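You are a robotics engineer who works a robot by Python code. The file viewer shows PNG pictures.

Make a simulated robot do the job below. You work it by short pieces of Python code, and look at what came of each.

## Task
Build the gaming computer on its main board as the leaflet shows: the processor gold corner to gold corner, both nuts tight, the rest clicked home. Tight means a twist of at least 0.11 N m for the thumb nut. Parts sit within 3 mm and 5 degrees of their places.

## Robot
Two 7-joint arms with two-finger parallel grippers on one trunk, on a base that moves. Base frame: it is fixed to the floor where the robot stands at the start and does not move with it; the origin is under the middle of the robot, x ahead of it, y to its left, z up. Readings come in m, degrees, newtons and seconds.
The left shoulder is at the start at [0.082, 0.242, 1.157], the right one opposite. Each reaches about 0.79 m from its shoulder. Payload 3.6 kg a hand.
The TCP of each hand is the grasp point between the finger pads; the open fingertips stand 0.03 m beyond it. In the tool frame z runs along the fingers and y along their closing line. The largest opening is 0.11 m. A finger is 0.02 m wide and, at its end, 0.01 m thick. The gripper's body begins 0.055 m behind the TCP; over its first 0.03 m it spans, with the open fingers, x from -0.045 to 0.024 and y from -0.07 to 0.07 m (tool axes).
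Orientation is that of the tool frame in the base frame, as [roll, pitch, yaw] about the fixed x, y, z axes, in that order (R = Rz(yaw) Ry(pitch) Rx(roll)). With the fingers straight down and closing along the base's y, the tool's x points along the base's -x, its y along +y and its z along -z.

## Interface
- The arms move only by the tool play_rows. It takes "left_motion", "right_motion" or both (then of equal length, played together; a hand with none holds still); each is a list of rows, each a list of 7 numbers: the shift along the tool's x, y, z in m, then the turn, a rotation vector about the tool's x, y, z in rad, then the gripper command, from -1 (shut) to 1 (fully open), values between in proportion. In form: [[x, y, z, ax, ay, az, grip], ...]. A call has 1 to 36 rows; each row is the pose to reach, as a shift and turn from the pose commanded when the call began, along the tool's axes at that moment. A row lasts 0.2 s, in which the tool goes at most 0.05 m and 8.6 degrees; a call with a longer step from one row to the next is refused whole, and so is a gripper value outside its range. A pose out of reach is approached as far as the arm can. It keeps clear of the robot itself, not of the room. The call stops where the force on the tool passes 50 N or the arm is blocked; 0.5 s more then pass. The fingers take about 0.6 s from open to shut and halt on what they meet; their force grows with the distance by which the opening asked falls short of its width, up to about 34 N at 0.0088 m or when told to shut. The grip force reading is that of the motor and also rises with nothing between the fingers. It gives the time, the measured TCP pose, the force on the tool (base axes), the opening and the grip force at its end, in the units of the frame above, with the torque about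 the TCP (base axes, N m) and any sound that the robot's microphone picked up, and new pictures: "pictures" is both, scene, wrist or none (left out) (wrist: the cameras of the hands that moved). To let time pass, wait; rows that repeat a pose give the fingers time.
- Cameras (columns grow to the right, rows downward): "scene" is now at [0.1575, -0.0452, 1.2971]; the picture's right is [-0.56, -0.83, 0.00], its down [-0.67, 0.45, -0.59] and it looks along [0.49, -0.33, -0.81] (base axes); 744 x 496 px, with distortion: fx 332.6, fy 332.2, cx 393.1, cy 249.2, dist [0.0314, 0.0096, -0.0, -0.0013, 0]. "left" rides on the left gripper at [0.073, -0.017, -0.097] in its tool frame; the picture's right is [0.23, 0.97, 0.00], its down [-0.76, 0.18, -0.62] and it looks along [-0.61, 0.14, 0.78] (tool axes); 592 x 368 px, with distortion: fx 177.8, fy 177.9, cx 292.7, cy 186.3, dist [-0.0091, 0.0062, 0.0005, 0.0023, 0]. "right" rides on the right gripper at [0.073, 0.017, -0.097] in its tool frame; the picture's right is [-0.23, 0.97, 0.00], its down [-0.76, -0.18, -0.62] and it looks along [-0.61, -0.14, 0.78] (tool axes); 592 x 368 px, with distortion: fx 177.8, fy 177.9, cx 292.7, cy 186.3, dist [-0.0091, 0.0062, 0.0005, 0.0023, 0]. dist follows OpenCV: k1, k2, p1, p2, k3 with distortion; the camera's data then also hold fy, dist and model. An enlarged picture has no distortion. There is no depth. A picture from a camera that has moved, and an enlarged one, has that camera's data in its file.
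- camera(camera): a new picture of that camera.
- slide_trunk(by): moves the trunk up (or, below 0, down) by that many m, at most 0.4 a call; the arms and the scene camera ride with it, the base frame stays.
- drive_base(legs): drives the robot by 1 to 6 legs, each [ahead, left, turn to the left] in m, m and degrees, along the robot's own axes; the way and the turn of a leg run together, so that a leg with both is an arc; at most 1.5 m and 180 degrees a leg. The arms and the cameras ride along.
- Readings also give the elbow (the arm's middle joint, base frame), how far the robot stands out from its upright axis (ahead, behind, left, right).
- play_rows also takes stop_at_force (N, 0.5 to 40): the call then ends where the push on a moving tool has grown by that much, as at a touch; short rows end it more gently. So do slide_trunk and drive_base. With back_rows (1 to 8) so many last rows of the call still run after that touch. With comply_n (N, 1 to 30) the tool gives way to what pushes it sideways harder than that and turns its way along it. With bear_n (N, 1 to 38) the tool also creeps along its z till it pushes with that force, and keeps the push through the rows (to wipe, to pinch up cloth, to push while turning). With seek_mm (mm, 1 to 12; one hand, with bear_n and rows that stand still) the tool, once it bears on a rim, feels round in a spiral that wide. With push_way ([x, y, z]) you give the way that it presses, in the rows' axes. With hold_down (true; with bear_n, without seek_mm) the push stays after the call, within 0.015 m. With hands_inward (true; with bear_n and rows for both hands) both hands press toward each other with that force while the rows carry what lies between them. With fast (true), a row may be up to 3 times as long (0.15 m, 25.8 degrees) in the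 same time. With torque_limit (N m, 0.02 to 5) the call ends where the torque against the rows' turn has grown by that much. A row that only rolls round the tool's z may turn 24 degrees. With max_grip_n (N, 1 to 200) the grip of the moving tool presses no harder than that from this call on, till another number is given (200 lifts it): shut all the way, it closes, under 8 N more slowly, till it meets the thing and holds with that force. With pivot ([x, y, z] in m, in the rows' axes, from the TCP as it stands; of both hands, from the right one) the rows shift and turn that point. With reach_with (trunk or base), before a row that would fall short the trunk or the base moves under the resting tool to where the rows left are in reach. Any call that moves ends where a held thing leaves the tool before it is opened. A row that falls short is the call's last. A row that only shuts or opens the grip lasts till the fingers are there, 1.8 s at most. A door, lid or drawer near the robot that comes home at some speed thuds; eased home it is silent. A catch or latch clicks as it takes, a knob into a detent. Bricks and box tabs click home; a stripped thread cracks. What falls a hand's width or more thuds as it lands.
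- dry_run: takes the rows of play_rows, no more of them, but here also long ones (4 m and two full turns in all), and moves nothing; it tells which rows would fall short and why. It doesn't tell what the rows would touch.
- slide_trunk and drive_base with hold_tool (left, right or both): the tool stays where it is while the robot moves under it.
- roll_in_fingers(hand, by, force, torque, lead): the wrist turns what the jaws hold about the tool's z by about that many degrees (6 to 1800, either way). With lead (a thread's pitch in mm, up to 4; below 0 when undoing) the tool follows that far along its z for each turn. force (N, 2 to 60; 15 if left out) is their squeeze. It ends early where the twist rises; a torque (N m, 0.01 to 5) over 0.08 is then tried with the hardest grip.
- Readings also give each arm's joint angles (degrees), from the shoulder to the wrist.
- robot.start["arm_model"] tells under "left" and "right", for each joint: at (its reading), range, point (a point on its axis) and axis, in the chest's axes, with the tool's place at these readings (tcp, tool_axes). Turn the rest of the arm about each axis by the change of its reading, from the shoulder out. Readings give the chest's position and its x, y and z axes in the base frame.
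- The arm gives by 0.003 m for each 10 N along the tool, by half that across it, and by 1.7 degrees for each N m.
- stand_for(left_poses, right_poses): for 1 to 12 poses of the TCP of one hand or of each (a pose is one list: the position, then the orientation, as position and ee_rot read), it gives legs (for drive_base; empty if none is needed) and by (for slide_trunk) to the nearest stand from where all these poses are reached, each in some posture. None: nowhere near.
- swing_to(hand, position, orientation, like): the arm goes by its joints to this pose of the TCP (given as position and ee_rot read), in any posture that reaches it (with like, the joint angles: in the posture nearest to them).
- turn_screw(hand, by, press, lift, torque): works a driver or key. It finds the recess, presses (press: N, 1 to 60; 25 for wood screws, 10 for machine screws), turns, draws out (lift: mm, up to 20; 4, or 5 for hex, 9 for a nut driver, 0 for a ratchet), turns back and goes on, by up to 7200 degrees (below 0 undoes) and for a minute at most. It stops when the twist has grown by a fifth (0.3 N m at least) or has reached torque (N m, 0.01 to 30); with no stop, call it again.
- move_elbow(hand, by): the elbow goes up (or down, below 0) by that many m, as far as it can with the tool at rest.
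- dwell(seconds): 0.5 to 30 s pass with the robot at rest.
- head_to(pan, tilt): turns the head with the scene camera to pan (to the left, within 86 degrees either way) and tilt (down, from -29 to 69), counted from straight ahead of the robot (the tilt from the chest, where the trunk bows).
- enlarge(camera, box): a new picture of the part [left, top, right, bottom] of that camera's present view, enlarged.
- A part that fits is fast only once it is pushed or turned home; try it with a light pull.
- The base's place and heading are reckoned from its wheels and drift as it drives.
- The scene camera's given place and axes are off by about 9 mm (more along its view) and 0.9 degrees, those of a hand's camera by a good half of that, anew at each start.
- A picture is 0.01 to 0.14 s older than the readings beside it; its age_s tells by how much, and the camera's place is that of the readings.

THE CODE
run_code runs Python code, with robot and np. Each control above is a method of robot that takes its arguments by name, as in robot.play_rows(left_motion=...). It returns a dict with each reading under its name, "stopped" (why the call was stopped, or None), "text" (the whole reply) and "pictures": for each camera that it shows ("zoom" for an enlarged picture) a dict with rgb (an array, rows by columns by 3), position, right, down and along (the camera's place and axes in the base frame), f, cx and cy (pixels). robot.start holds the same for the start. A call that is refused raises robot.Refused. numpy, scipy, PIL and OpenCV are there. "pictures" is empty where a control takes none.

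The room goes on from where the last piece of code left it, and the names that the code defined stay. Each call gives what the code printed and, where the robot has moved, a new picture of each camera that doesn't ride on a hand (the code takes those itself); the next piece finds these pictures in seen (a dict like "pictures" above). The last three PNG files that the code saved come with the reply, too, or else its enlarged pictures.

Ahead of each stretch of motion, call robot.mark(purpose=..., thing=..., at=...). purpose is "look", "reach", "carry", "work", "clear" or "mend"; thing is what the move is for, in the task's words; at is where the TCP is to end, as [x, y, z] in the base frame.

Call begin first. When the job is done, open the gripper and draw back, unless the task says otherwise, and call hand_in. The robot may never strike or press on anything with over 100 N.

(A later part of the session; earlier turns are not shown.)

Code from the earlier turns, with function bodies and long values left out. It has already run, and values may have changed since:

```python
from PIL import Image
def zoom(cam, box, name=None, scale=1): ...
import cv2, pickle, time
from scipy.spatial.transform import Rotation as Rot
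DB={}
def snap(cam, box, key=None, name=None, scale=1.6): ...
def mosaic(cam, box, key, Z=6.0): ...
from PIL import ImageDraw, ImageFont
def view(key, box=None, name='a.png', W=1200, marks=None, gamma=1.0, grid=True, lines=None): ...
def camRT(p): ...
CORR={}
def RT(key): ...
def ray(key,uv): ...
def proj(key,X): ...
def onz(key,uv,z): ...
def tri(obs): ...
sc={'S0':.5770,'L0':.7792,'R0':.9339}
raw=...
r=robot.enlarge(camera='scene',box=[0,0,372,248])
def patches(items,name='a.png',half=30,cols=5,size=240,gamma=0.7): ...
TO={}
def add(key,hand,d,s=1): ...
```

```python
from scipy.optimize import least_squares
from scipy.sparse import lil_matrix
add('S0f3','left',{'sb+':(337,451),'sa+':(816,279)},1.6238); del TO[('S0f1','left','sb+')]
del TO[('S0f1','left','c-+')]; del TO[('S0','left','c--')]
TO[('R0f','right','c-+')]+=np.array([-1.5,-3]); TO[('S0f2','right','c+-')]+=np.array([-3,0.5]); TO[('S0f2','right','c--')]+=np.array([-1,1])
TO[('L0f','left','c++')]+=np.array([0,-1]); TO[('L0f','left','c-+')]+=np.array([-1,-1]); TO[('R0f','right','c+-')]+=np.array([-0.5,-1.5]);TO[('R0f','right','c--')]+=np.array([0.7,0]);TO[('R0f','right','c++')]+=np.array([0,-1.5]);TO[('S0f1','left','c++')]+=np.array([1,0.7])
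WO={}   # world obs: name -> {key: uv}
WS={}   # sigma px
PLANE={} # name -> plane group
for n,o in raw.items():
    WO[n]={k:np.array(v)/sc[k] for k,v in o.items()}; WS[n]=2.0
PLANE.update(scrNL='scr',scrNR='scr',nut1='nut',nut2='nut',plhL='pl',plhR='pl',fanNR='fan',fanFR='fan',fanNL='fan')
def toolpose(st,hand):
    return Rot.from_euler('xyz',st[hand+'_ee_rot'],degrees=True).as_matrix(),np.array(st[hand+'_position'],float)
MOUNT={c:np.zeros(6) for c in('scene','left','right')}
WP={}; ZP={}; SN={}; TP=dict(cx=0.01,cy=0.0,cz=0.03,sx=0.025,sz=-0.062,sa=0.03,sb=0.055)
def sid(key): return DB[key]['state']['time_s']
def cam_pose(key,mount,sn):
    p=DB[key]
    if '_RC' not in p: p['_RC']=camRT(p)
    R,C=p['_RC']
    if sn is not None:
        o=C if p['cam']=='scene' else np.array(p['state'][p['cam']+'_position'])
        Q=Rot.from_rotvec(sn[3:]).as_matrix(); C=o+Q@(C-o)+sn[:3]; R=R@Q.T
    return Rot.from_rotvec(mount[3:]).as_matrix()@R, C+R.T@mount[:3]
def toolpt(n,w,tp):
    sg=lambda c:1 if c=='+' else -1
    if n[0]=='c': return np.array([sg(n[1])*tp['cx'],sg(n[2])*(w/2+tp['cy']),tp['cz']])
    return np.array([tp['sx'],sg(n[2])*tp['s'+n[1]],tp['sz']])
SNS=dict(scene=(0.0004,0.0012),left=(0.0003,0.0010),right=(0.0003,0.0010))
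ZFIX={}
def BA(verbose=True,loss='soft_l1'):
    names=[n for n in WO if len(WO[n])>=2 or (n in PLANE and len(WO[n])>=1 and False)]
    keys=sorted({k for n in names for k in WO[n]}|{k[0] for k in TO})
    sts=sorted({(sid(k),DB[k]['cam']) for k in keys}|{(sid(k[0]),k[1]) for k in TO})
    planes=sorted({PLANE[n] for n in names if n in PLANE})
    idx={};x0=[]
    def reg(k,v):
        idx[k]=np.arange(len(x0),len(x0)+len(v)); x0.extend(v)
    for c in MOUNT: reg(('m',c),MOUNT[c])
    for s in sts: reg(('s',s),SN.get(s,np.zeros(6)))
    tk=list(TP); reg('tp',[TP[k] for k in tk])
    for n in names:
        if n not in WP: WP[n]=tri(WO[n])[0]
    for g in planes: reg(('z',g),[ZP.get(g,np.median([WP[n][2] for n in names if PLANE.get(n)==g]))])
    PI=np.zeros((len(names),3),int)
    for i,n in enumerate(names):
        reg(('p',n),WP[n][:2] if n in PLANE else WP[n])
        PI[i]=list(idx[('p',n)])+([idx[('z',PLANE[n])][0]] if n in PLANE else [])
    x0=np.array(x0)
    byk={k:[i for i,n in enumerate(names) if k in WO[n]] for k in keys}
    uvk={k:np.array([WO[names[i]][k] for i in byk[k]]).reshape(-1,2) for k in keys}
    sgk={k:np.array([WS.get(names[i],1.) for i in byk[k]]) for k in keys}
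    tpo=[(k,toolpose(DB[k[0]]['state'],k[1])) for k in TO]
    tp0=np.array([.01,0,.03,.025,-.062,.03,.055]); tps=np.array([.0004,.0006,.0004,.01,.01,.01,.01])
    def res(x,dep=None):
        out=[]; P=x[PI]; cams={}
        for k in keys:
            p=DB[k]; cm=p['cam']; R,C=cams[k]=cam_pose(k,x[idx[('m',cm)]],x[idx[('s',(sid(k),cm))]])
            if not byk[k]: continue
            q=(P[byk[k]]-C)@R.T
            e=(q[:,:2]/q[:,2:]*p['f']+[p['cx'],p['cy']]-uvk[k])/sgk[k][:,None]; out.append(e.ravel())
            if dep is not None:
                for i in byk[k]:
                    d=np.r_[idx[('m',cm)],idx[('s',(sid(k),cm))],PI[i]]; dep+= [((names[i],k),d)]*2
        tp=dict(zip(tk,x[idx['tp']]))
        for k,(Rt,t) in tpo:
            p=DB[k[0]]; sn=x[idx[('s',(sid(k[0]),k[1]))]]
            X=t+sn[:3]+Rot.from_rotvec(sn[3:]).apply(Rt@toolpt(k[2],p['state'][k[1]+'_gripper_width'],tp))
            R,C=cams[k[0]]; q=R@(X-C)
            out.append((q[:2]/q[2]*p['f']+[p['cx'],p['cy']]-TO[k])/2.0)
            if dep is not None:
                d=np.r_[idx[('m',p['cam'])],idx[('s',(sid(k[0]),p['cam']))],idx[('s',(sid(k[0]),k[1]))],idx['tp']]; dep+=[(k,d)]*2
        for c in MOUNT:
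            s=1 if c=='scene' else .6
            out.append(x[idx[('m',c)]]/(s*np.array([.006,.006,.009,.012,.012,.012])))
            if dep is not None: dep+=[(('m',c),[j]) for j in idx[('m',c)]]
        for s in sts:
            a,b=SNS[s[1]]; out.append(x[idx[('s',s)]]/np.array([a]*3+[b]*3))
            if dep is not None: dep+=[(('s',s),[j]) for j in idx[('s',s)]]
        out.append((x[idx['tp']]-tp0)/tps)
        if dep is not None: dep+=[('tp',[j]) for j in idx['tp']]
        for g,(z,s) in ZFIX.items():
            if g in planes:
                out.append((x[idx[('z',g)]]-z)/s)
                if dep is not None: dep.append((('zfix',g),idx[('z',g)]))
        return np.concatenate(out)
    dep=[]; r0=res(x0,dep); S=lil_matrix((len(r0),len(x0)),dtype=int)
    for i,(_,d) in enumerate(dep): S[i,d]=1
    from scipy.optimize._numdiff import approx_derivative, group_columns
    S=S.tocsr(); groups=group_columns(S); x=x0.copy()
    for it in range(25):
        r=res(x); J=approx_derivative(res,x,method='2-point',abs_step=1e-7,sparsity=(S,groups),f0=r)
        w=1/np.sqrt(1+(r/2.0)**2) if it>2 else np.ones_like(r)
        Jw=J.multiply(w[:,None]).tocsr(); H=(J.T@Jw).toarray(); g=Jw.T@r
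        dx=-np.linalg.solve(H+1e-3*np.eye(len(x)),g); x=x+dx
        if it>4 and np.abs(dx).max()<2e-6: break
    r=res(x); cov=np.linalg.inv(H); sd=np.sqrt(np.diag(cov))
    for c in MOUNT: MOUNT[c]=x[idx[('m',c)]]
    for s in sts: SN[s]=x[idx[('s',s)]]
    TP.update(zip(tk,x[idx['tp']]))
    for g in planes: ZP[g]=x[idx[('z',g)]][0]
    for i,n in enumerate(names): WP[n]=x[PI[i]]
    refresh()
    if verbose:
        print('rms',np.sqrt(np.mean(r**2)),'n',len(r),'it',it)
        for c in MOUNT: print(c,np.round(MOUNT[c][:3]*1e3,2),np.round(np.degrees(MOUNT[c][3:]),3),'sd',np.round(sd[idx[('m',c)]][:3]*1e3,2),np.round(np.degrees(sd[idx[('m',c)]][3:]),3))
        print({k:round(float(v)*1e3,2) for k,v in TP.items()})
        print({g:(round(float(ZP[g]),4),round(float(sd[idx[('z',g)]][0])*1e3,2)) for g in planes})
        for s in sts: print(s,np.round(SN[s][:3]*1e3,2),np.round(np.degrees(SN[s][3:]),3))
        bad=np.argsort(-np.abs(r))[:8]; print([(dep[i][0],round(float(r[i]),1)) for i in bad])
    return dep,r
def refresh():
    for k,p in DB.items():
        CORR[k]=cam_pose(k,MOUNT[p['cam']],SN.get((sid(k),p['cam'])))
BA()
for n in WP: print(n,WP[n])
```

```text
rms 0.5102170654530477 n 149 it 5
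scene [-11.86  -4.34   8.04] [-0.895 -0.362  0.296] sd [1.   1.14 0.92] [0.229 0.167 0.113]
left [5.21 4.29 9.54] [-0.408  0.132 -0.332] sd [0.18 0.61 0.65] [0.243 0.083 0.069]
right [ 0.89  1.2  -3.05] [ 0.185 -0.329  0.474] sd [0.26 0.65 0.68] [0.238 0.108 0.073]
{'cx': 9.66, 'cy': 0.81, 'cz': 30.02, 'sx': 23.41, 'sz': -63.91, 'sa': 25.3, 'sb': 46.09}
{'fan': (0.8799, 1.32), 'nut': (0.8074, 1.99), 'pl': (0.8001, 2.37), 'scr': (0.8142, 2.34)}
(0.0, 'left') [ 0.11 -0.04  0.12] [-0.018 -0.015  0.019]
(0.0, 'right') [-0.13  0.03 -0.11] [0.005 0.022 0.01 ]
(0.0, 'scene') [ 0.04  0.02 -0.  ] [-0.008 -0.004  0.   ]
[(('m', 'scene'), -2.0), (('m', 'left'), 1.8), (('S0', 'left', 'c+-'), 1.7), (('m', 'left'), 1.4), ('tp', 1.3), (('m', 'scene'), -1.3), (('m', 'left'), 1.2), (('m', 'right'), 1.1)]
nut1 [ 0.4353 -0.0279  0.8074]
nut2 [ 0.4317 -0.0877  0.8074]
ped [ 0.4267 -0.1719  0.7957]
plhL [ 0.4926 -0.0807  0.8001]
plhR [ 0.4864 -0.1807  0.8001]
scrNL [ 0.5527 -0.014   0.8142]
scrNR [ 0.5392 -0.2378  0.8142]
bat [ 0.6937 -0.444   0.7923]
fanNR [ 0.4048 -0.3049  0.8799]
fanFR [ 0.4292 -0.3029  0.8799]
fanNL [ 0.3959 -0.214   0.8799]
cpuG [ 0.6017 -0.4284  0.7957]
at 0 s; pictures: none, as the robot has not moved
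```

```python
def planeimg(key,O,U,V,w,h,interp=cv2.INTER_CUBIC):
    # pixel (i,j) -> O+i*U+j*V
    p=DB[key]; R,C=RT(key); K=np.array([[p['f'],0,p['cx']],[0,p['f'],p['cy']],[0,0,1]])
    Hm=K@R@np.stack([U,V,np.asarray(O)-C],1)
    return cv2.warpPerspective(p['rgb'],Hm,(w,h),flags=interp|cv2.WARP_INVERSE_MAP)
def ortho(key,z,c,half,res,ang=0):
    hx,hy=(half,half) if np.isscalar(half) else half
    a=np.radians(ang); ex=np.array([np.cos(a),np.sin(a),0]); ey=np.array([-np.sin(a),np.cos(a),0])
    O=np.array([c[0],c[1],z])+ex*hx+ey*hy
    w,h=int(round(2*hy/res)),int(round(2*hx/res))
    return planeimg(key,O,-ey*res,-ex*res,w,h)
def oview(keys,z,c,half,name='a.png',W=1200,gamma=0.8,ang=0,marks=None,step=None,lines=None,cols=None):
    if isinstance(keys,str): keys=[keys]
    hx,hy=(half,half) if np.isscalar(half) else half
    cols=cols or len(keys); rows=(len(keys)+cols-1)//cols
    res=max(2*hy*cols/W,2*hx*rows/1000); ims=[]
    a=np.radians(ang); Q=np.array([[np.cos(a),np.sin(a)],[-np.sin(a),np.cos(a)]])
    for ki,k in enumerate(keys):
        zz=z[ki] if isinstance(z,(list,tuple)) else z
        o=ortho(k,zz,c,(hx,hy),res,ang); o=(255*(o/255.)**gamma).astype(np.uint8)
        def px(X):
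            l=Q@(np.asarray(X)[:2]-np.asarray(c)[:2]); return (hy-l[1])/res,(hx-l[0])/res
        if lines:
            for L,col in lines:
                cv2.polylines(o,[(np.array([px(X) for X in L])*16).astype(np.int32)],False,col,1,cv2.LINE_AA,4)
        I=Image.fromarray(o); d=ImageDraw.Draw(I)
        st=step or [s for s in(1,2,5,10,20,50,100) if s*1e-3/res>=45][0]
        c0=np.array(c[:2])*1e3 if ang==0 else np.zeros(2)
        for t in range(int(np.ceil((c0[0]-hx*1e3)/st))*st,int(c0[0]+hx*1e3)+1,st):
            Y=(hx-(t-c0[0])*1e-3)/res; d.line([0,Y,8,Y],fill=(255,255,0)); d.text((10,Y-5),str(t),fill=(255,255,0))
        for t in range(int(np.ceil((c0[1]-hy*1e3)/st))*st,int(c0[1]+hy*1e3)+1,st):
            X=(hy-(t-c0[1])*1e-3)/res; d.line([X,0,X,8],fill=(255,255,0)); d.text((X+2,8),str(t),fill=(255,255,0))
        d.text((40,I.height-14),k+' z=%.4f'%zz,fill=(0,255,255))
        if marks:
            for n,Xm in (marks.items() if isinstance(marks,dict) else enumerate(marks)):
                X,Y=px(Xm)
                d.line([X-7,Y,X-2,Y],fill=(255,0,255)); d.line([X+2,Y,X+7,Y],fill=(255,0,255)); d.line([X,Y-7,X,Y-2],fill=(255,0,255)); d.line([X,Y+2,X,Y+7],fill=(255,0,255))
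                if isinstance(marks,dict): d.text((X+6,Y+3),str(n),fill=(255,0,255))
        ims.append(np.array(I))
    while len(ims)<rows*cols: ims.append(np.zeros_like(ims[0]))
    Image.fromarray(np.vstack([np.hstack(ims[i*cols:(i+1)*cols]) for i in range(rows)])).save(name)
    h,w=ims[0].shape[:2]
    print(name,'mm/px %.4f'%(res*1e3),'cell',w,h,'centre',np.round(c[:2],4))
    def back(u,v,zz=None):
        l=np.array([hx-(v%h)*res,hy-(u%w)*res]); X=Q.T@l+np.asarray(c)[:2]
        ki=int(u//w)+cols*int(v//h)
        return keys[ki],np.array([X[0],X[1],z[ki] if isinstance(z,(list,tuple)) else z])
    return back
oview('S0',0.8125,(0.60,-0.23),(0.24,0.28),'a.png')
oview('L0',0.8125,(0.60,-0.23),(0.24,0.28),'b.png')
oview('R0',0.8125,(0.60,-0.23),(0.24,0.28),'c.png')
```

```text
a.png mm/px 0.4800 cell 1167 1000 centre [ 0.6  -0.23]
b.png mm/px 0.4800 cell 1167 1000 centre [ 0.6  -0.23]
c.png mm/px 0.4800 cell 1167 1000 centre [ 0.6  -0.23]
at 0 s; pictures: a.png, b.png, c.png
```

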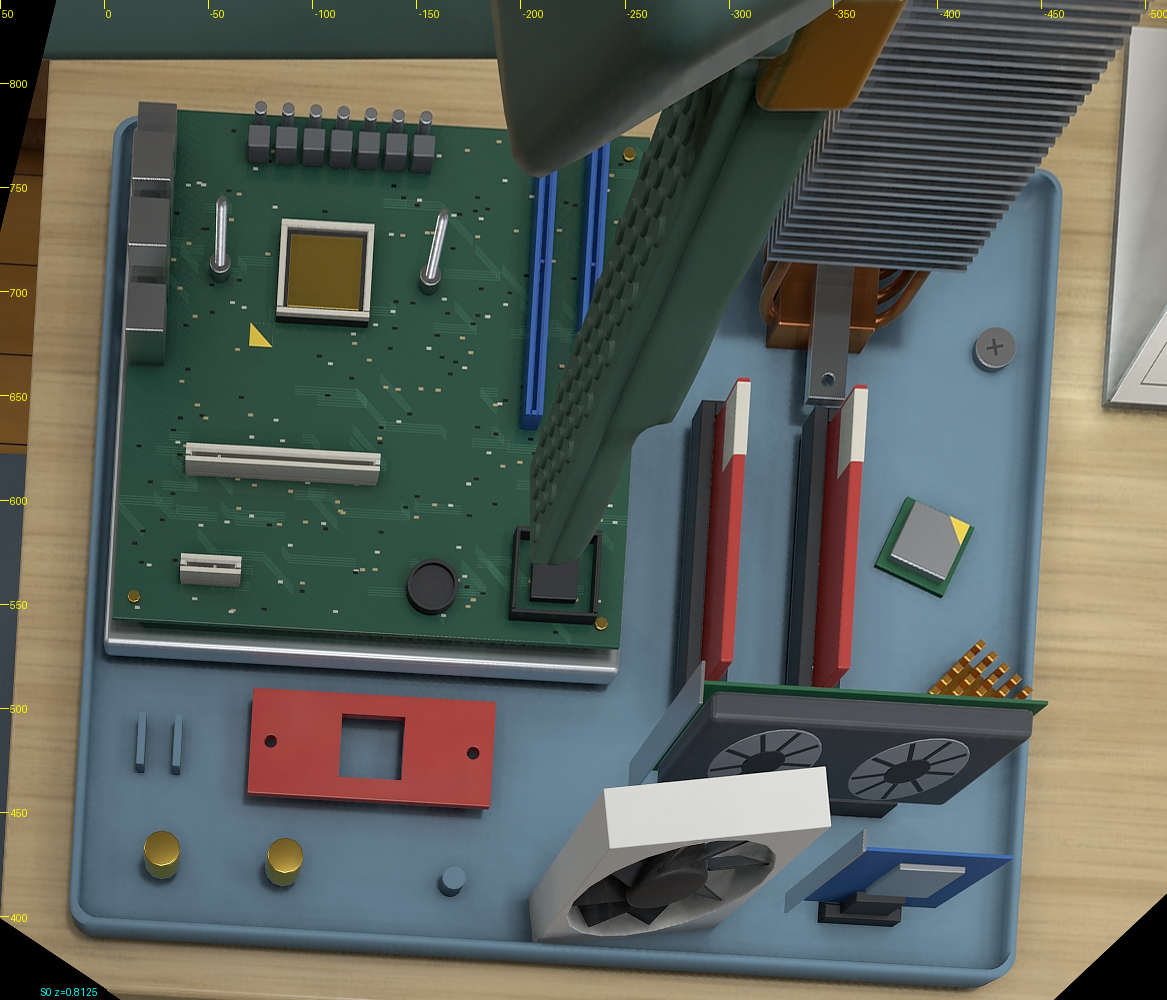

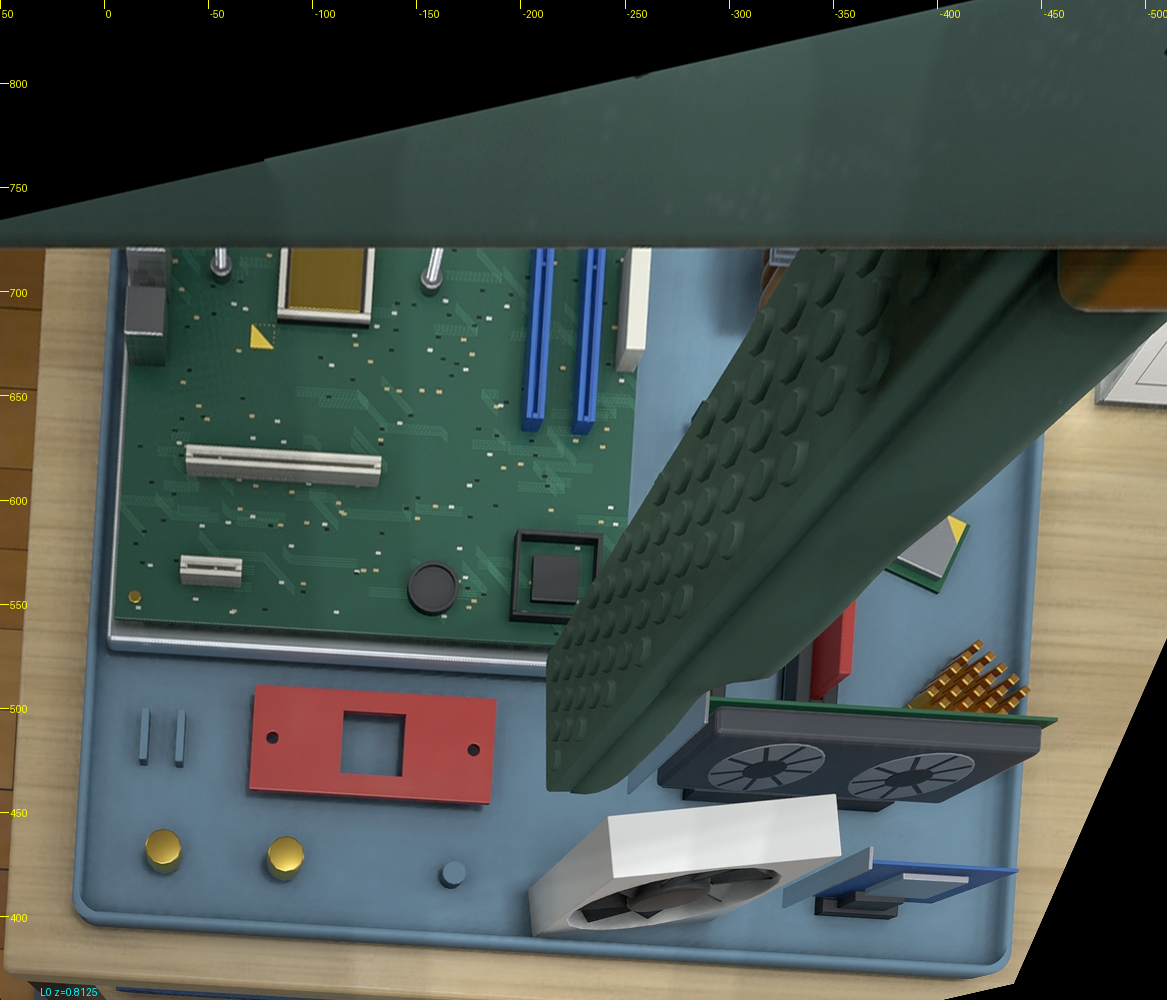

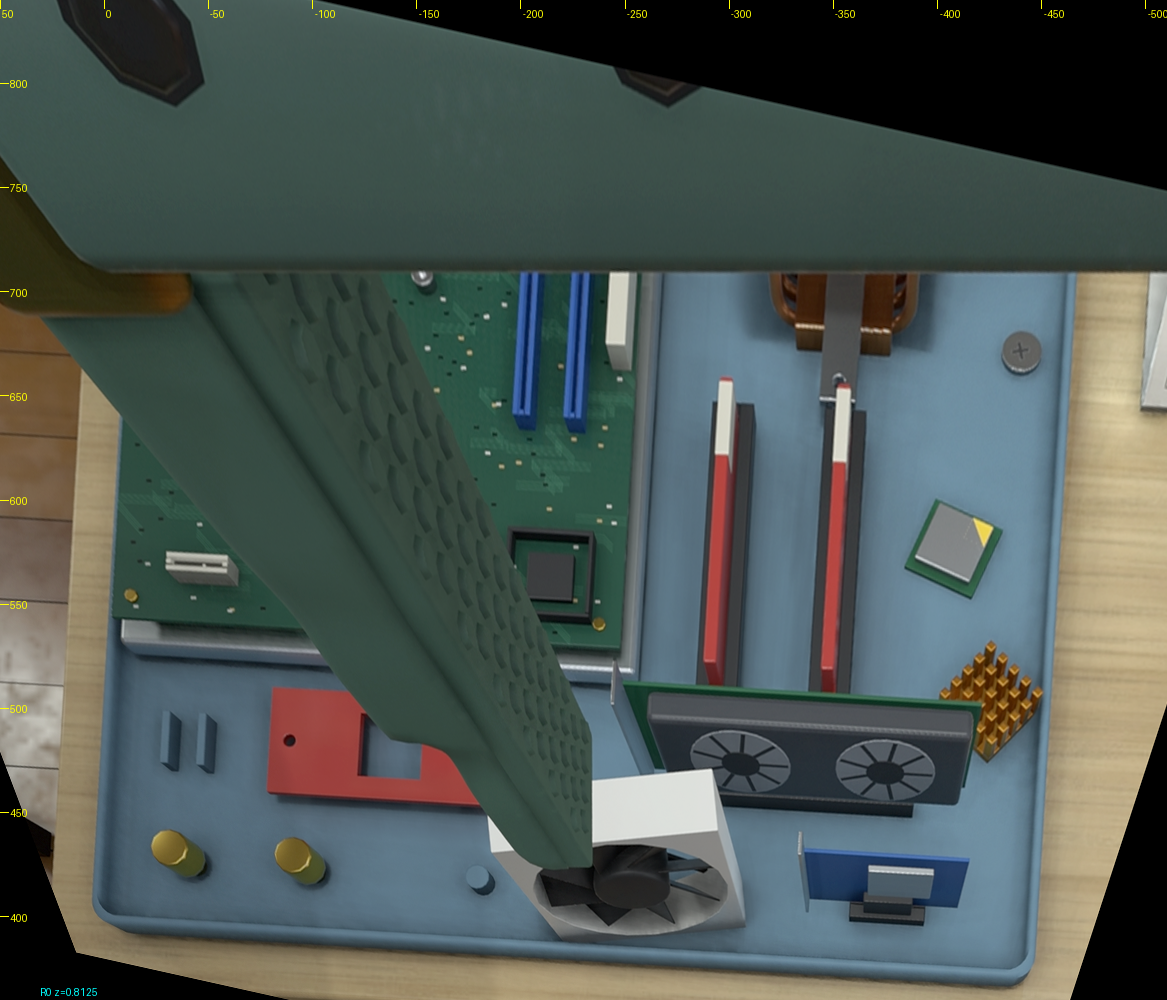

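```python
from scipy.spatial import cKDTree
def smd_detect(key,z):
    c=(0.66,-0.135); half=0.14; res=0.000125
    o=ortho(key,z,c,half,res).astype(np.float32)
    g=cv2.GaussianBlur(o[...,0]*0.8+o[...,1]*0.2,(0,0),1.0)
    bg=cv2.morphologyEx(g,cv2.MORPH_OPEN,np.ones((35,35),np.uint8)); bg=cv2.blur(bg,(15,15))
    d=g-bg
    m=(d>45).astype(np.uint8)
    n,lab,stt,cen=cv2.connectedComponentsWithStats(m)
    out=[]
    for i in range(1,n):
        x,y,w,h,a=stt[i]; A=a*res*res*1e6
        if not(1.5<A<9 and 14<w<36 and 7<h<26 and w>h*1.1): continue
        x0,y0,x1,y1=x-5,y-5,x+w+5,y+h+5
        if x0<5 or y0<5 or x1>d.shape[1]-5 or y1>d.shape[0]-5: continue
        sub=d[y0:y1,x0:x1]; ring=np.ones(sub.shape,bool); ring[2:-2,2:-2]=False
        oc=o[y0:y1,x0:x1][ring]
        if np.percentile(sub[ring],98)>35 or np.mean((oc[:,1]>oc[:,0]*1.25)&(oc[:,1]>oc[:,2]*1.03))<0.9: continue
        pk=sub.max(); wv=np.clip((sub-0.35*pk)/(0.3*pk),0,1)
        yy,xx=np.mgrid[y0:y1,x0:x1]
        u,v=(wv*xx).sum()/wv.sum(),(wv*yy).sum()/wv.sum()
        out.append([c[0]+half-v*res,c[1]+half-u*res,z])
    return np.array(out).reshape(-1,3)
def smd_add(key,tol=0.0009,search=0.004,new=True):
    z=ZP.get('smd',0.813); D=smd_detect(key,z)
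    names=[n for n in WO if n.startswith('smd')]
    for n in names: WO[n].pop(key,None)
    names=[n for n in names if WO[n]]
    used=set(); nm=0; sh=np.zeros(2)
    if names and len(D):
        L=np.array([WP[n][:2] if len(WO[n])>1 else onz(*list(WO[n].items())[0],z)[:2] for n in names]); T=cKDTree(L)
        cands=[L[j]-d[:2] for d in D for j in T.query_ball_point(d[:2],search)]
        if cands:
            cands=np.array(cands); cnt=[(np.linalg.norm(cands-c,axis=1)<tol).sum() for c in cands]
            sh=cands[np.argmax(cnt)]; sh=cands[np.linalg.norm(cands-sh,axis=1)<tol].mean(0)
            dist,j=T.query(D[:,:2]+sh)
            for i in range(len(D)):
                if dist[i]<tol and max(cnt)>=3:
                    WO[names[j[i]]][key]=proj(key,D[i]); used.add(i); nm+=1
                elif dist[i]<0.003: used.add(i)
    if new:
        for i in range(len(D)):
            if i not in used:
                n='smd%d'%len([k for k in WO if k.startswith('smd')]); WO[n]={key:proj(key,D[i])}; WP[n]=D[i]+np.r_[sh,0]; PLANE[n]='smd'; WS[n]=0.5
    print(key,'found',len(D),'matched',nm,'shift mm',np.round(sh*1e3,2))
for k in('S0','L0','R0'): smd_add(k,tol=0.0013)
BA();
```

```text
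S0 found 89 matched 0 shift mm [0. 0.]
L0 found 76 matched 69 shift mm [0.55 0.55]
R0 found 23 matched 22 shift mm [-0.21 -0.28]
rms 0.31308001033377136 n 483 it 5
scene [-13.07  -5.43   8.54] [-0.67  -0.559  0.304] sd [0.79 0.72 0.84] [0.125 0.128 0.091]
left [5.1  4.73 9.96] [-0.627  0.092 -0.35 ] sd [0.13 0.39 0.61] [0.138 0.065 0.056]
right [ 1.02  1.68 -2.6 ] [-0.012 -0.268  0.521] sd [0.18 0.4  0.63] [0.127 0.072 0.06 ]
{'cx': 9.62, 'cy': 0.66, 'cz': 30.03, 'sx': 23.04, 'sz': -63.79, 'sa': 25.22, 'sb': 45.94}
{'fan': (0.8788, 1.05), 'nut': (0.806, 1.38), 'pl': (0.7985, 1.76), 'scr': (0.8126, 1.59), 'smd': (0.8117, 1.25)}
(0.0, 'left') [ 0.12 -0.03  0.28] [-0.022 -0.01   0.018]
(0.0, 'right') [-0.14  0.02 -0.28] [-0.014  0.025  0.014]
(0.0, 'scene') [0.04 0.02 0.  ] [-0.008 -0.002 -0.001]
[(('m', 'scene'), -2.2), (('m', 'left'), 1.8), (('m', 'left'), -1.5), (('S0', 'left', 'c+-'), 1.4), (('m', 'left'), 1.4), (('m', 'left'), 1.3), (('cpuG', 'R0'), -1.3), (('m', 'right'), 1.3)]
at 0 s; pictures: none, as the robot has not moved
```

```python
b1=oview(['S0','R0','L0'],0.792,(0.595,-0.41),0.03,'a.png',W=1500)
b2=oview(['S0','L0'],0.817,(0.705,-0.105),(0.04,0.065),'b.png',W=1500,cols=1)
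view('S0',[980,60,1320,580],'c.png',gamma=0.7)
```

```text
a.png mm/px 0.1200 cell 500 500 centre [ 0.595 -0.41 ]
b.png mm/px 0.1600 cell 812 500 centre [ 0.705 -0.105]
c.png box [980, 60, 1320, 580] scale 1.9231
at 0 s; pictures: a.png, b.png, c.png
```

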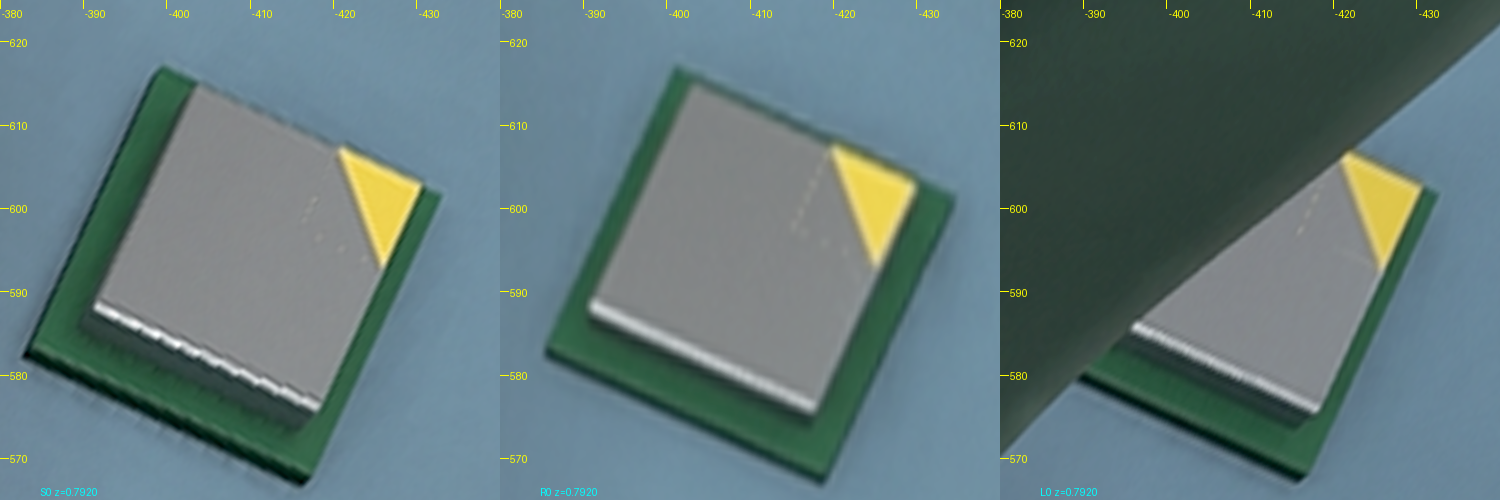

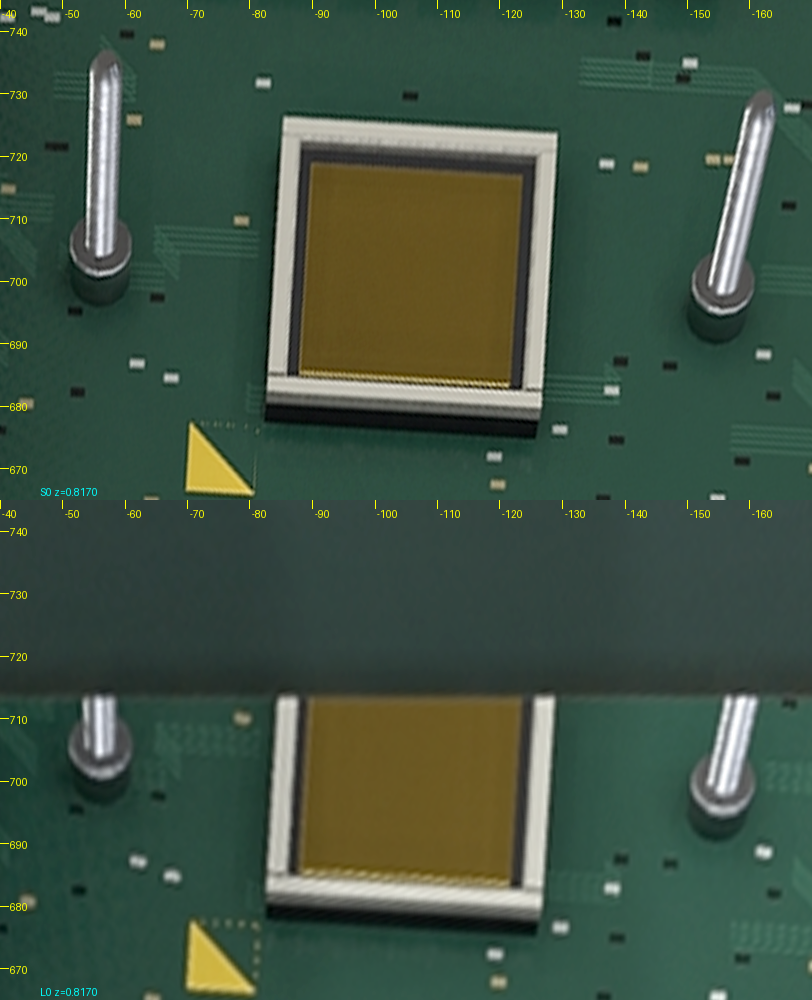

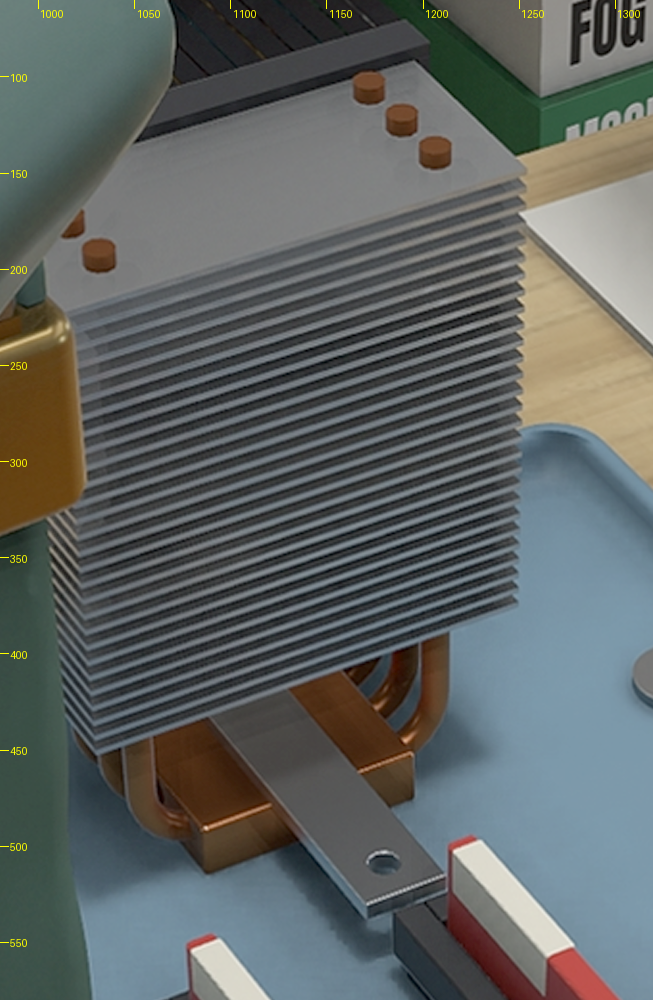

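```python
def c2m(u,v,box=(980,60),s=1.9231): return np.array([u/s+box[0],v/s+box[1]])
def onplane(key,uv,P0,n):
    C,d=ray(key,uv); n=np.asarray(n,float); return C+d*((np.asarray(P0)-C)@n)/(d@n)
zf=0.787
A=onz('S0',c2m(206,871),zf);B=onz('S0',c2m(413,797),zf);print('base bottom',A,B,np.linalg.norm(A-B))
n=np.cross(B-A,[0,0,1]);n/=np.linalg.norm(n);print(n)
print('base top',onplane('S0',c2m(203,827),A,n),onplane('S0',c2m(413,752),A,n))
for dz in (0.012,0.013,0.014): print('hole',onz('S0',c2m(383,862),zf+dz))
mid=(A+B)/2
for off in(0.0,):
    for uv in[(97,755),(517,603),(526,169),(75,315)]: print('fin',onplane('S0',c2m(*uv),A,n))
T=onplane('S0',c2m(526,169),A,n)
print('top far',onz('S0',c2m(414,61),T[2]))
for uv in[(99,250),(435,146),(401,114),(368,81)]: print('pipe',onz('S0',c2m(*uv),T[2]+0.004))
# studs
for uv,uvt in[((101,245),(106,52)),((722,283),(763,90))]:
    k,X=b2(*uv); k,Y=b2(*uvt)
    print('stud',X,onplane('S0',proj('S0',Y),X,[1,0,0]))
def P(x,y,z,yaw): return [x,y,z,180,0,(180+yaw+180)%360-180]
r=robot.stand_for(right_poses=[P(.593,-.41,.82,-25),P(.705,-.105,.85,0),P(.49,-.13,.83,0),P(.71,-.36,.93,0),P(.705,-.105,.97,-90),P(.42,-.26,.87,0),P(.69,-.444,.82,0),P(.42,-.38,.85,90)])
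print(r['text'])
r=robot.stand_for(left_poses=[P(.705,-.105,.85,0),P(.49,-.13,.83,90),P(.435,-.03,.83,0),P(.705,-.055,.87,-90)],right_poses=[P(.593,-.41,.82,-25),P(.705,-.105,.85,0),P(.71,-.36,.93,0),P(.705,-.105,.97,90),P(.42,-.26,.87,0),P(.69,-.444,.82,0),P(.42,-.38,.85,90)])
print(r['text'])
```

```text
base bottom [ 0.6972 -0.3321  0.787 ] [ 0.6936 -0.3789  0.787 ] 0.04696042986803521
[-0.9969  0.0781  0.    ]
base top [ 0.6972 -0.332   0.798 ] [ 0.6936 -0.379   0.7982]
hole [ 0.6682 -0.3553  0.799 ]
hole [ 0.6672 -0.3547  0.8   ]
hole [ 0.6662 -0.354   0.801 ]
fin [ 0.6989 -0.311   0.8236]
fin [ 0.6917 -0.4023  0.8254]
fin [ 0.6917 -0.4024  0.9168]
fin [ 0.6986 -0.314   0.9152]
top far [ 0.7323 -0.4053  0.9168]
pipe [ 0.7053 -0.3231  0.9208]
pipe [ 0.701  -0.3892  0.9208]
pipe [ 0.7129 -0.3898  0.9208]
pipe [ 0.7252 -0.3908  0.9208]
stud [ 0.7058 -0.0562  0.817 ] [ 0.7058 -0.056   0.8431]
stud [ 0.6997 -0.1555  0.817 ] [ 0.6997 -0.1553  0.8434]
legs: [[0.075, 0.075, 0.0], [0.0, 0.0, 30.0]]
by: 0.0
legs: None
by: None
at 0 s; pictures: scene
```

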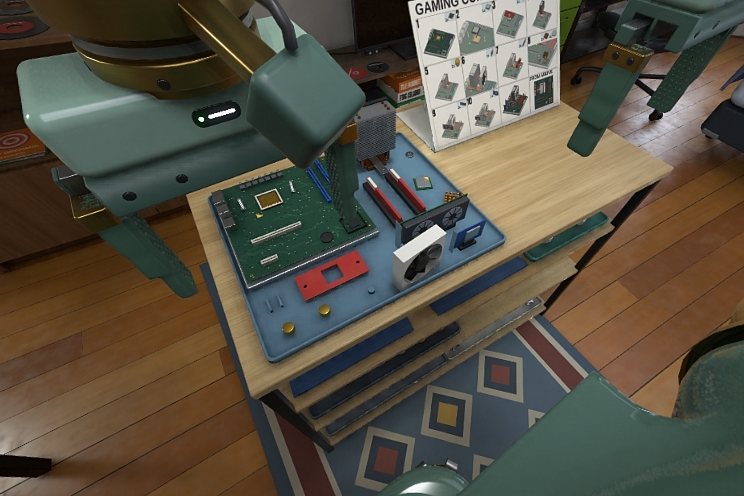

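```python
p=mosaic('scene',[190,250,680,496],'S0t',Z=2.0)
view('S0t',name='a.png',gamma=0.6)
r=robot.enlarge(camera='right',box=[100,0,500,170]); p=r['pictures']['zoom']; p['cam']='right'; p['state']=DB['R0']['state']; DB['R0t']=p
r=robot.enlarge(camera='left',box=[60,0,420,160]); p=r['pictures']['zoom']; p['cam']='left'; p['state']=DB['R0']['state']; DB['L0t']=p
refresh()
view('R0t',name='b.png',gamma=0.6); view('L0t',name='c.png',gamma=0.6)
```

```text
a.png box [0, 0, 960, 494] scale 1.2500
b.png box [0, 0, 592, 373] scale 2.0270
c.png box [0, 0, 592, 373] scale 2.0270
at 0 s; pictures: a.png, b.png, c.png
```

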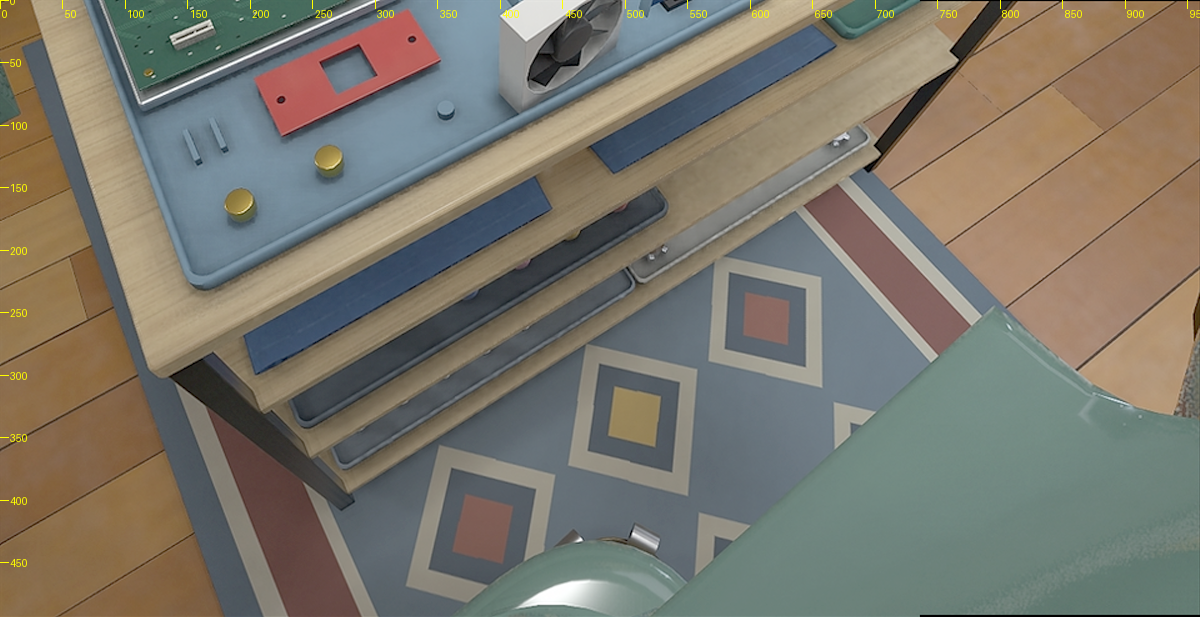

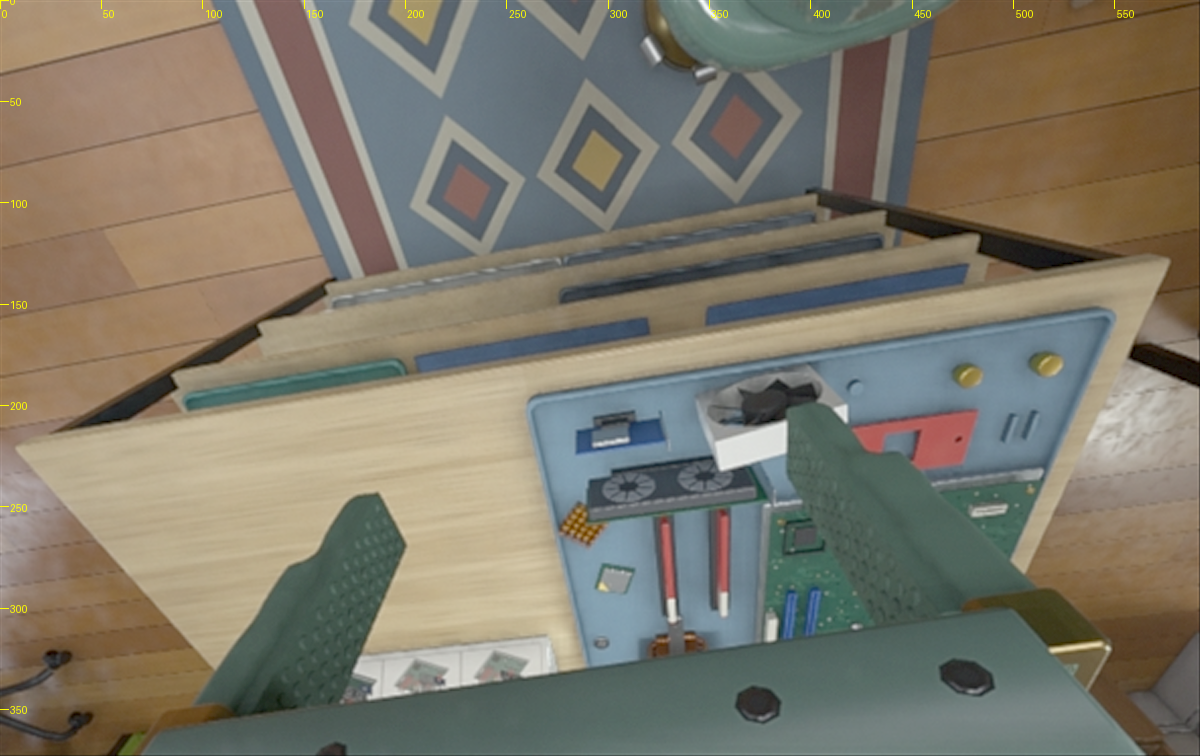

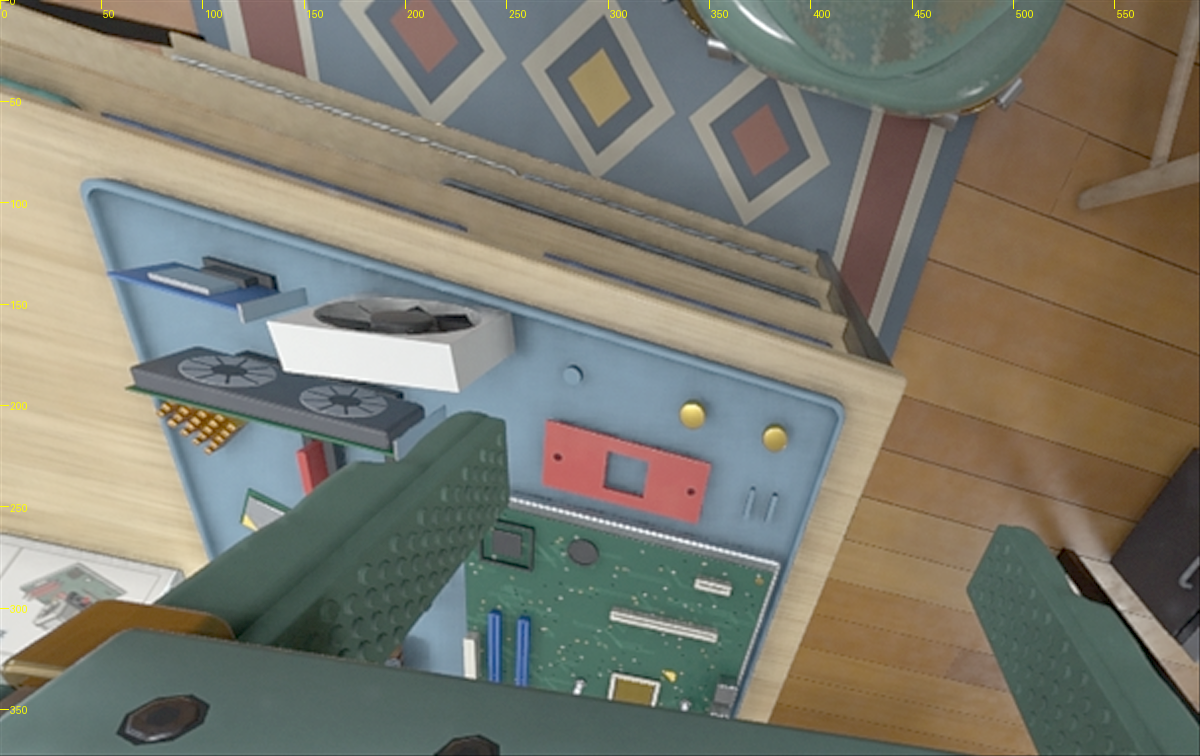

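```python
s=2.027
print('table corner L',tri({'R0t':np.array([1169,259])/s,'L0t':np.array([906,380])/s,'S0t':np.array([150,373])/1.25}))
print('table corner R',onz('R0t',np.array([17,447])/s,0.783))
print('leg foot',onz('R0t',np.array([808,190])/s,0.0),onz('L0t',np.array([818,250])/s,0.0),onz('S0t',np.array([345,510])/1.25,0))
print('base wheels',onz('L0t',np.array([718,52])/s,0.05),onz('L0t',np.array([945,125])/s,0.05),onz('L0t',np.array([1012,95])/s,0.05),onz('R0t',np.array([652,55])/s,0.05))
print('base front', tri({'L0t':np.array([860,110])/s,'R0t':np.array([820,60])/s}))
print('chair leg',onz('L0t',np.array([1080,200])/s,0.0),onz('L0t',np.array([1160,163])/s,0.2))
r=robot.camera(camera='left'); Image.fromarray(r['pictures']['left']['rgb']).resize((1184,736)).save('a.png')
AM=robot.start['arm_model']
def rodr(a,t):
    K=np.array([[0,-a[2],a[1]],[a[2],0,-a[0]],[-a[1],a[0],0]]); return np.eye(3)+np.sin(t)*K+(1-np.cos(t))*K@K
def fk(hand,q,chest):
    m=AM[hand]; R=np.eye(3); t=np.zeros(3); pts=[];axs=[]
    for i in range(7):
        a=np.array(m['axis'][i]);a=a/np.linalg.norm(a); p=np.array(m['point'][i])
        pts.append(R@p+t); axs.append(R@a)
        Q=rodr(a,np.radians(q[i]-m['at'][i])); t=t+R@(p-Q@p); R=R@Q
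    Rc,pc=chest
    return Rc@(R@np.array(m['tcp'])+t)+pc, Rc@R@np.array(m['tool_axes']).T, np.array(pts)@Rc.T+pc, np.array(axs)@Rc.T
def chest_of(st): return np.array(st['chest axes']).T,np.array(st['chest position'])
ch0=chest_of(robot.start)
print(fk('right',robot.start['right_joint angles'],ch0)[:3])
def Rz(a): return rodr([0,0,1],np.radians(a))
def Ry(a): return rodr([0,1,0],np.radians(a))
def Rx(a): return rodr([1,0,0],np.radians(a))
RD=np.diag([-1.,1,-1])
def down(yaw): return Rz(yaw)@RD
def ik(hand,p,R,q0,chest,n=60,mid=0.02):
    q=np.array(q0,float); rg=np.array(AM[hand]['range'])
    for it in range(n):
        P_,R_,pts,axs=fk(hand,q,chest)
        e=np.r_[p-P_,0.3*Rot.from_matrix(R@R_.T).as_rotvec()]
        J=np.vstack([np.cross(axs,P_-pts).T,0.3*axs.T])
        Ji=J.T@np.linalg.inv(J@J.T+1e-4*np.eye(6))
        x=(q-rg.mean(1))/(rg[:,1]-rg[:,0])*2
        dq=Ji@e+(np.eye(7)-Ji@J)@(-mid*5*x**5)*(it<n-8)
        dq*=min(1,0.25/max(1e-9,np.abs(dq).max()))
        q=np.clip(q+np.degrees(dq),rg[:,0]+1,rg[:,1]-1)
        if mid==0 and np.linalg.norm(e)<1e-5: break
    return q,np.linalg.norm(e)
```

```text
table corner L (array([0.3814, 0.058 , 0.7754]), [np.float64(0.31093102283197344), np.float64(1.0948150838021442), np.float64(0.8159364075106019)])
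table corner R [ 0.3199 -0.9234  0.783 ]
leg foot [0.3855 0.0406 0.    ] [0.385  0.0379 0.    ] [0.3824 0.051  0.    ]
base wheels [ 0.1794 -0.1692  0.05  ] [0.1822 0.1792 0.05  ] [0.1283 0.2627 0.05  ] [ 0.1376 -0.2297  0.05  ]
base front (array([0.1971, 0.0502, 0.0139]), [np.float64(5.588889143168032), np.float64(5.588889143168021)])
chair leg [0.2181 0.4491 0.    ] [0.167  0.4499 0.2   ]
(array([ 0.2851, -0.3792,  1.1321]), array([[-1.    ,  0.0008, -0.0009],
       [ 0.0008,  1.    ,  0.0016],
       [ 0.0009,  0.0016, -1.    ]]), array([[ 0.0819, -0.1741,  1.1562],
       [ 0.0819, -0.2421,  1.1562],
       [ 0.0521, -0.2963,  1.2264],
       [ 0.0103, -0.4292,  1.3972],
       [ 0.1063, -0.4247,  1.3873],
       [ 0.2854, -0.3795,  1.3221],
       [ 0.2853, -0.3794,  1.2671]]))
at 0 s; pictures: a.png
```

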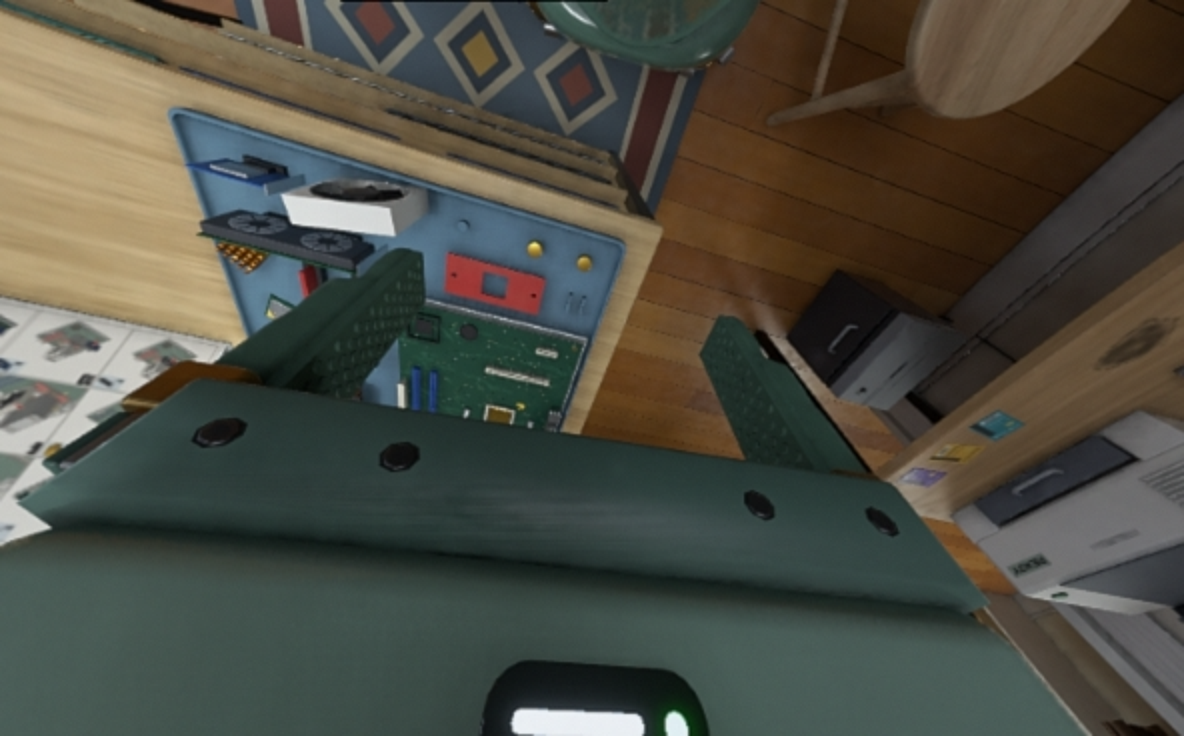

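```python
def chest_at(bx,by,th,dz=0):
    Rc,pc=ch0; Q=Rz(th); return Q@Rc, Q@pc+np.array([bx,by,dz])
def lean(az,tilt,camup=True):
    # wrist leans toward azimuth az; closing line horizontal
    a=np.radians(az); h=np.array([np.cos(a),np.sin(a),0]); t=np.radians(tilt)
    z=-(h*np.sin(t)+np.array([0,0,np.cos(t)])); x=-h*np.cos(t)+np.array([0,0,np.sin(t)])
    if not camup: x=-x
    return np.stack([x,np.cross(z,x),z],1)
def tipTCP(tip,R,d=0.03): return np.asarray(tip)-R[:,2]*d
rng=np.random.default_rng(0)
def allsol(hand,p,R,chest,n=24):
    rg=np.array(AM[hand]['range']); out=[]
    for i in range(n):
        q,e=ik(hand,p,R,rg[:,0]+(rg[:,1]-rg[:,0])*rng.uniform(.15,.85,7),chest,n=70)
        if e<1e-3:
            mar=np.minimum(q-rg[:,0],rg[:,1]-q).min(); el=fk(hand,q,chest)[2][3]
            if not any(np.abs(q-o[1]).max()<25 for o in out): out.append((mar,q,el))
    return sorted(out,key=lambda o:-o[0])
ch=chest_at(0.12,-0.06,0)
poses={'cpu pick':((.595,-.41,.82),down(66.5)),'cpu pick -113':((.595,-.41,.82),down(-113.5)),'cpu place':((.703,-.106,.85),down(-93.4)),'place 86':((.703,-.106,.85),down(86.6)),'plate':((.49,-.13,.825),down(-93.4)),'cooler pick':((.717,-.358,.915),down(-4)),'cooler place':((.703,-.106,.98),down(-93.4)),
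'fan pick':((.412,-.259,.885),down(5.6)),'fan place':((.70,-.145,.955),down(86.6)),'wifi':((.41,-.38,.86),down(86.6)),'wifi-':((.41,-.38,.86),down(-93.4))}
t0=time.time()
for n,(p,R) in poses.items():
    print(n)
    for mar,q,el in allsol('right',np.array(p),R,ch,10)[:3]: print('   ',round(mar),np.round(q),np.round(el,2))
print(time.time()-t0)
```

```text
cpu pick
    45 [  52.   57.  -52.   99.  100. -109.    3.] [ 0.34 -0.55  1.03]
    45 [ 71.  61. -78.  99. 102. -94.  -0.] [ 0.36 -0.56  1.08]
    41 [  91.   61. -106.   99. -121.   80.  131.] [ 0.37 -0.56  1.12]
cpu pick -113
    41 [  89.   61. -103.   99. -123.   82.  -49.] [ 0.37 -0.56  1.12]
    6 [ 115.  -17.  140.   99.   65.   51. -151.] [ 0.5  -0.23  1.21]
cpu place
    30 [  93.    7. -102.   59. -116.   90.  -60.] [ 0.51 -0.31  1.11]
place 86
    30 [  85.    7.  -86.   59.  108. -101.   -3.] [ 0.5  -0.31  1.08]
    26 [  84.    7.  -83.   59. -138.  103.  113.] [ 0.5  -0.31  1.07]
plate
    27 [  93.   24. -111.  117. -132.   86.  -15.] [ 0.5  -0.4   1.11]
    6 [ 42.  18. -56. 117. 152. 158. -86.] [ 0.38 -0.37  0.91]
cooler pick
    44 [  80.   38.  -64.   72.  112. -120.   74.] [ 0.45 -0.47  1.08]
    4 [  71.  -19.   46.   72.    2. -140.   23.] [ 0.48 -0.22  1.03]
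    3 [ 72. -20.  49.  72.  74. 138.  96.] [ 0.48 -0.21  1.03]
cooler place
    29 [ 116.    6. -118.   65.  -89.   89.  -62.] [ 0.51 -0.31  1.23]
fan pick
fan place
    39 [ 101.   16.  -94.   71. -121.  105.  115.] [ 0.51 -0.36  1.16]
    39 [  92.   16.  -79.   71.  120. -118.    7.] [ 0.51 -0.36  1.12]
wifi
    1 [-33. 139.  -4. 143.  69. -34.  11.] [ 0.38 -0.51  1.31]
    1 [ -38.  107.   15.  143. -132.   71.  142.] [ 0.29 -0.6   1.2 ]
    1 [ 46.  84. -62. 143.  94. -94.   2.] [ 0.25 -0.61  1.12]
wifi-
    1 [  30.   83.  -45.  143. -144.   97.  -57.] [ 0.24 -0.61  1.11]
1.9990043640136719
at 0 s; pictures: none, as the robot has not moved
```

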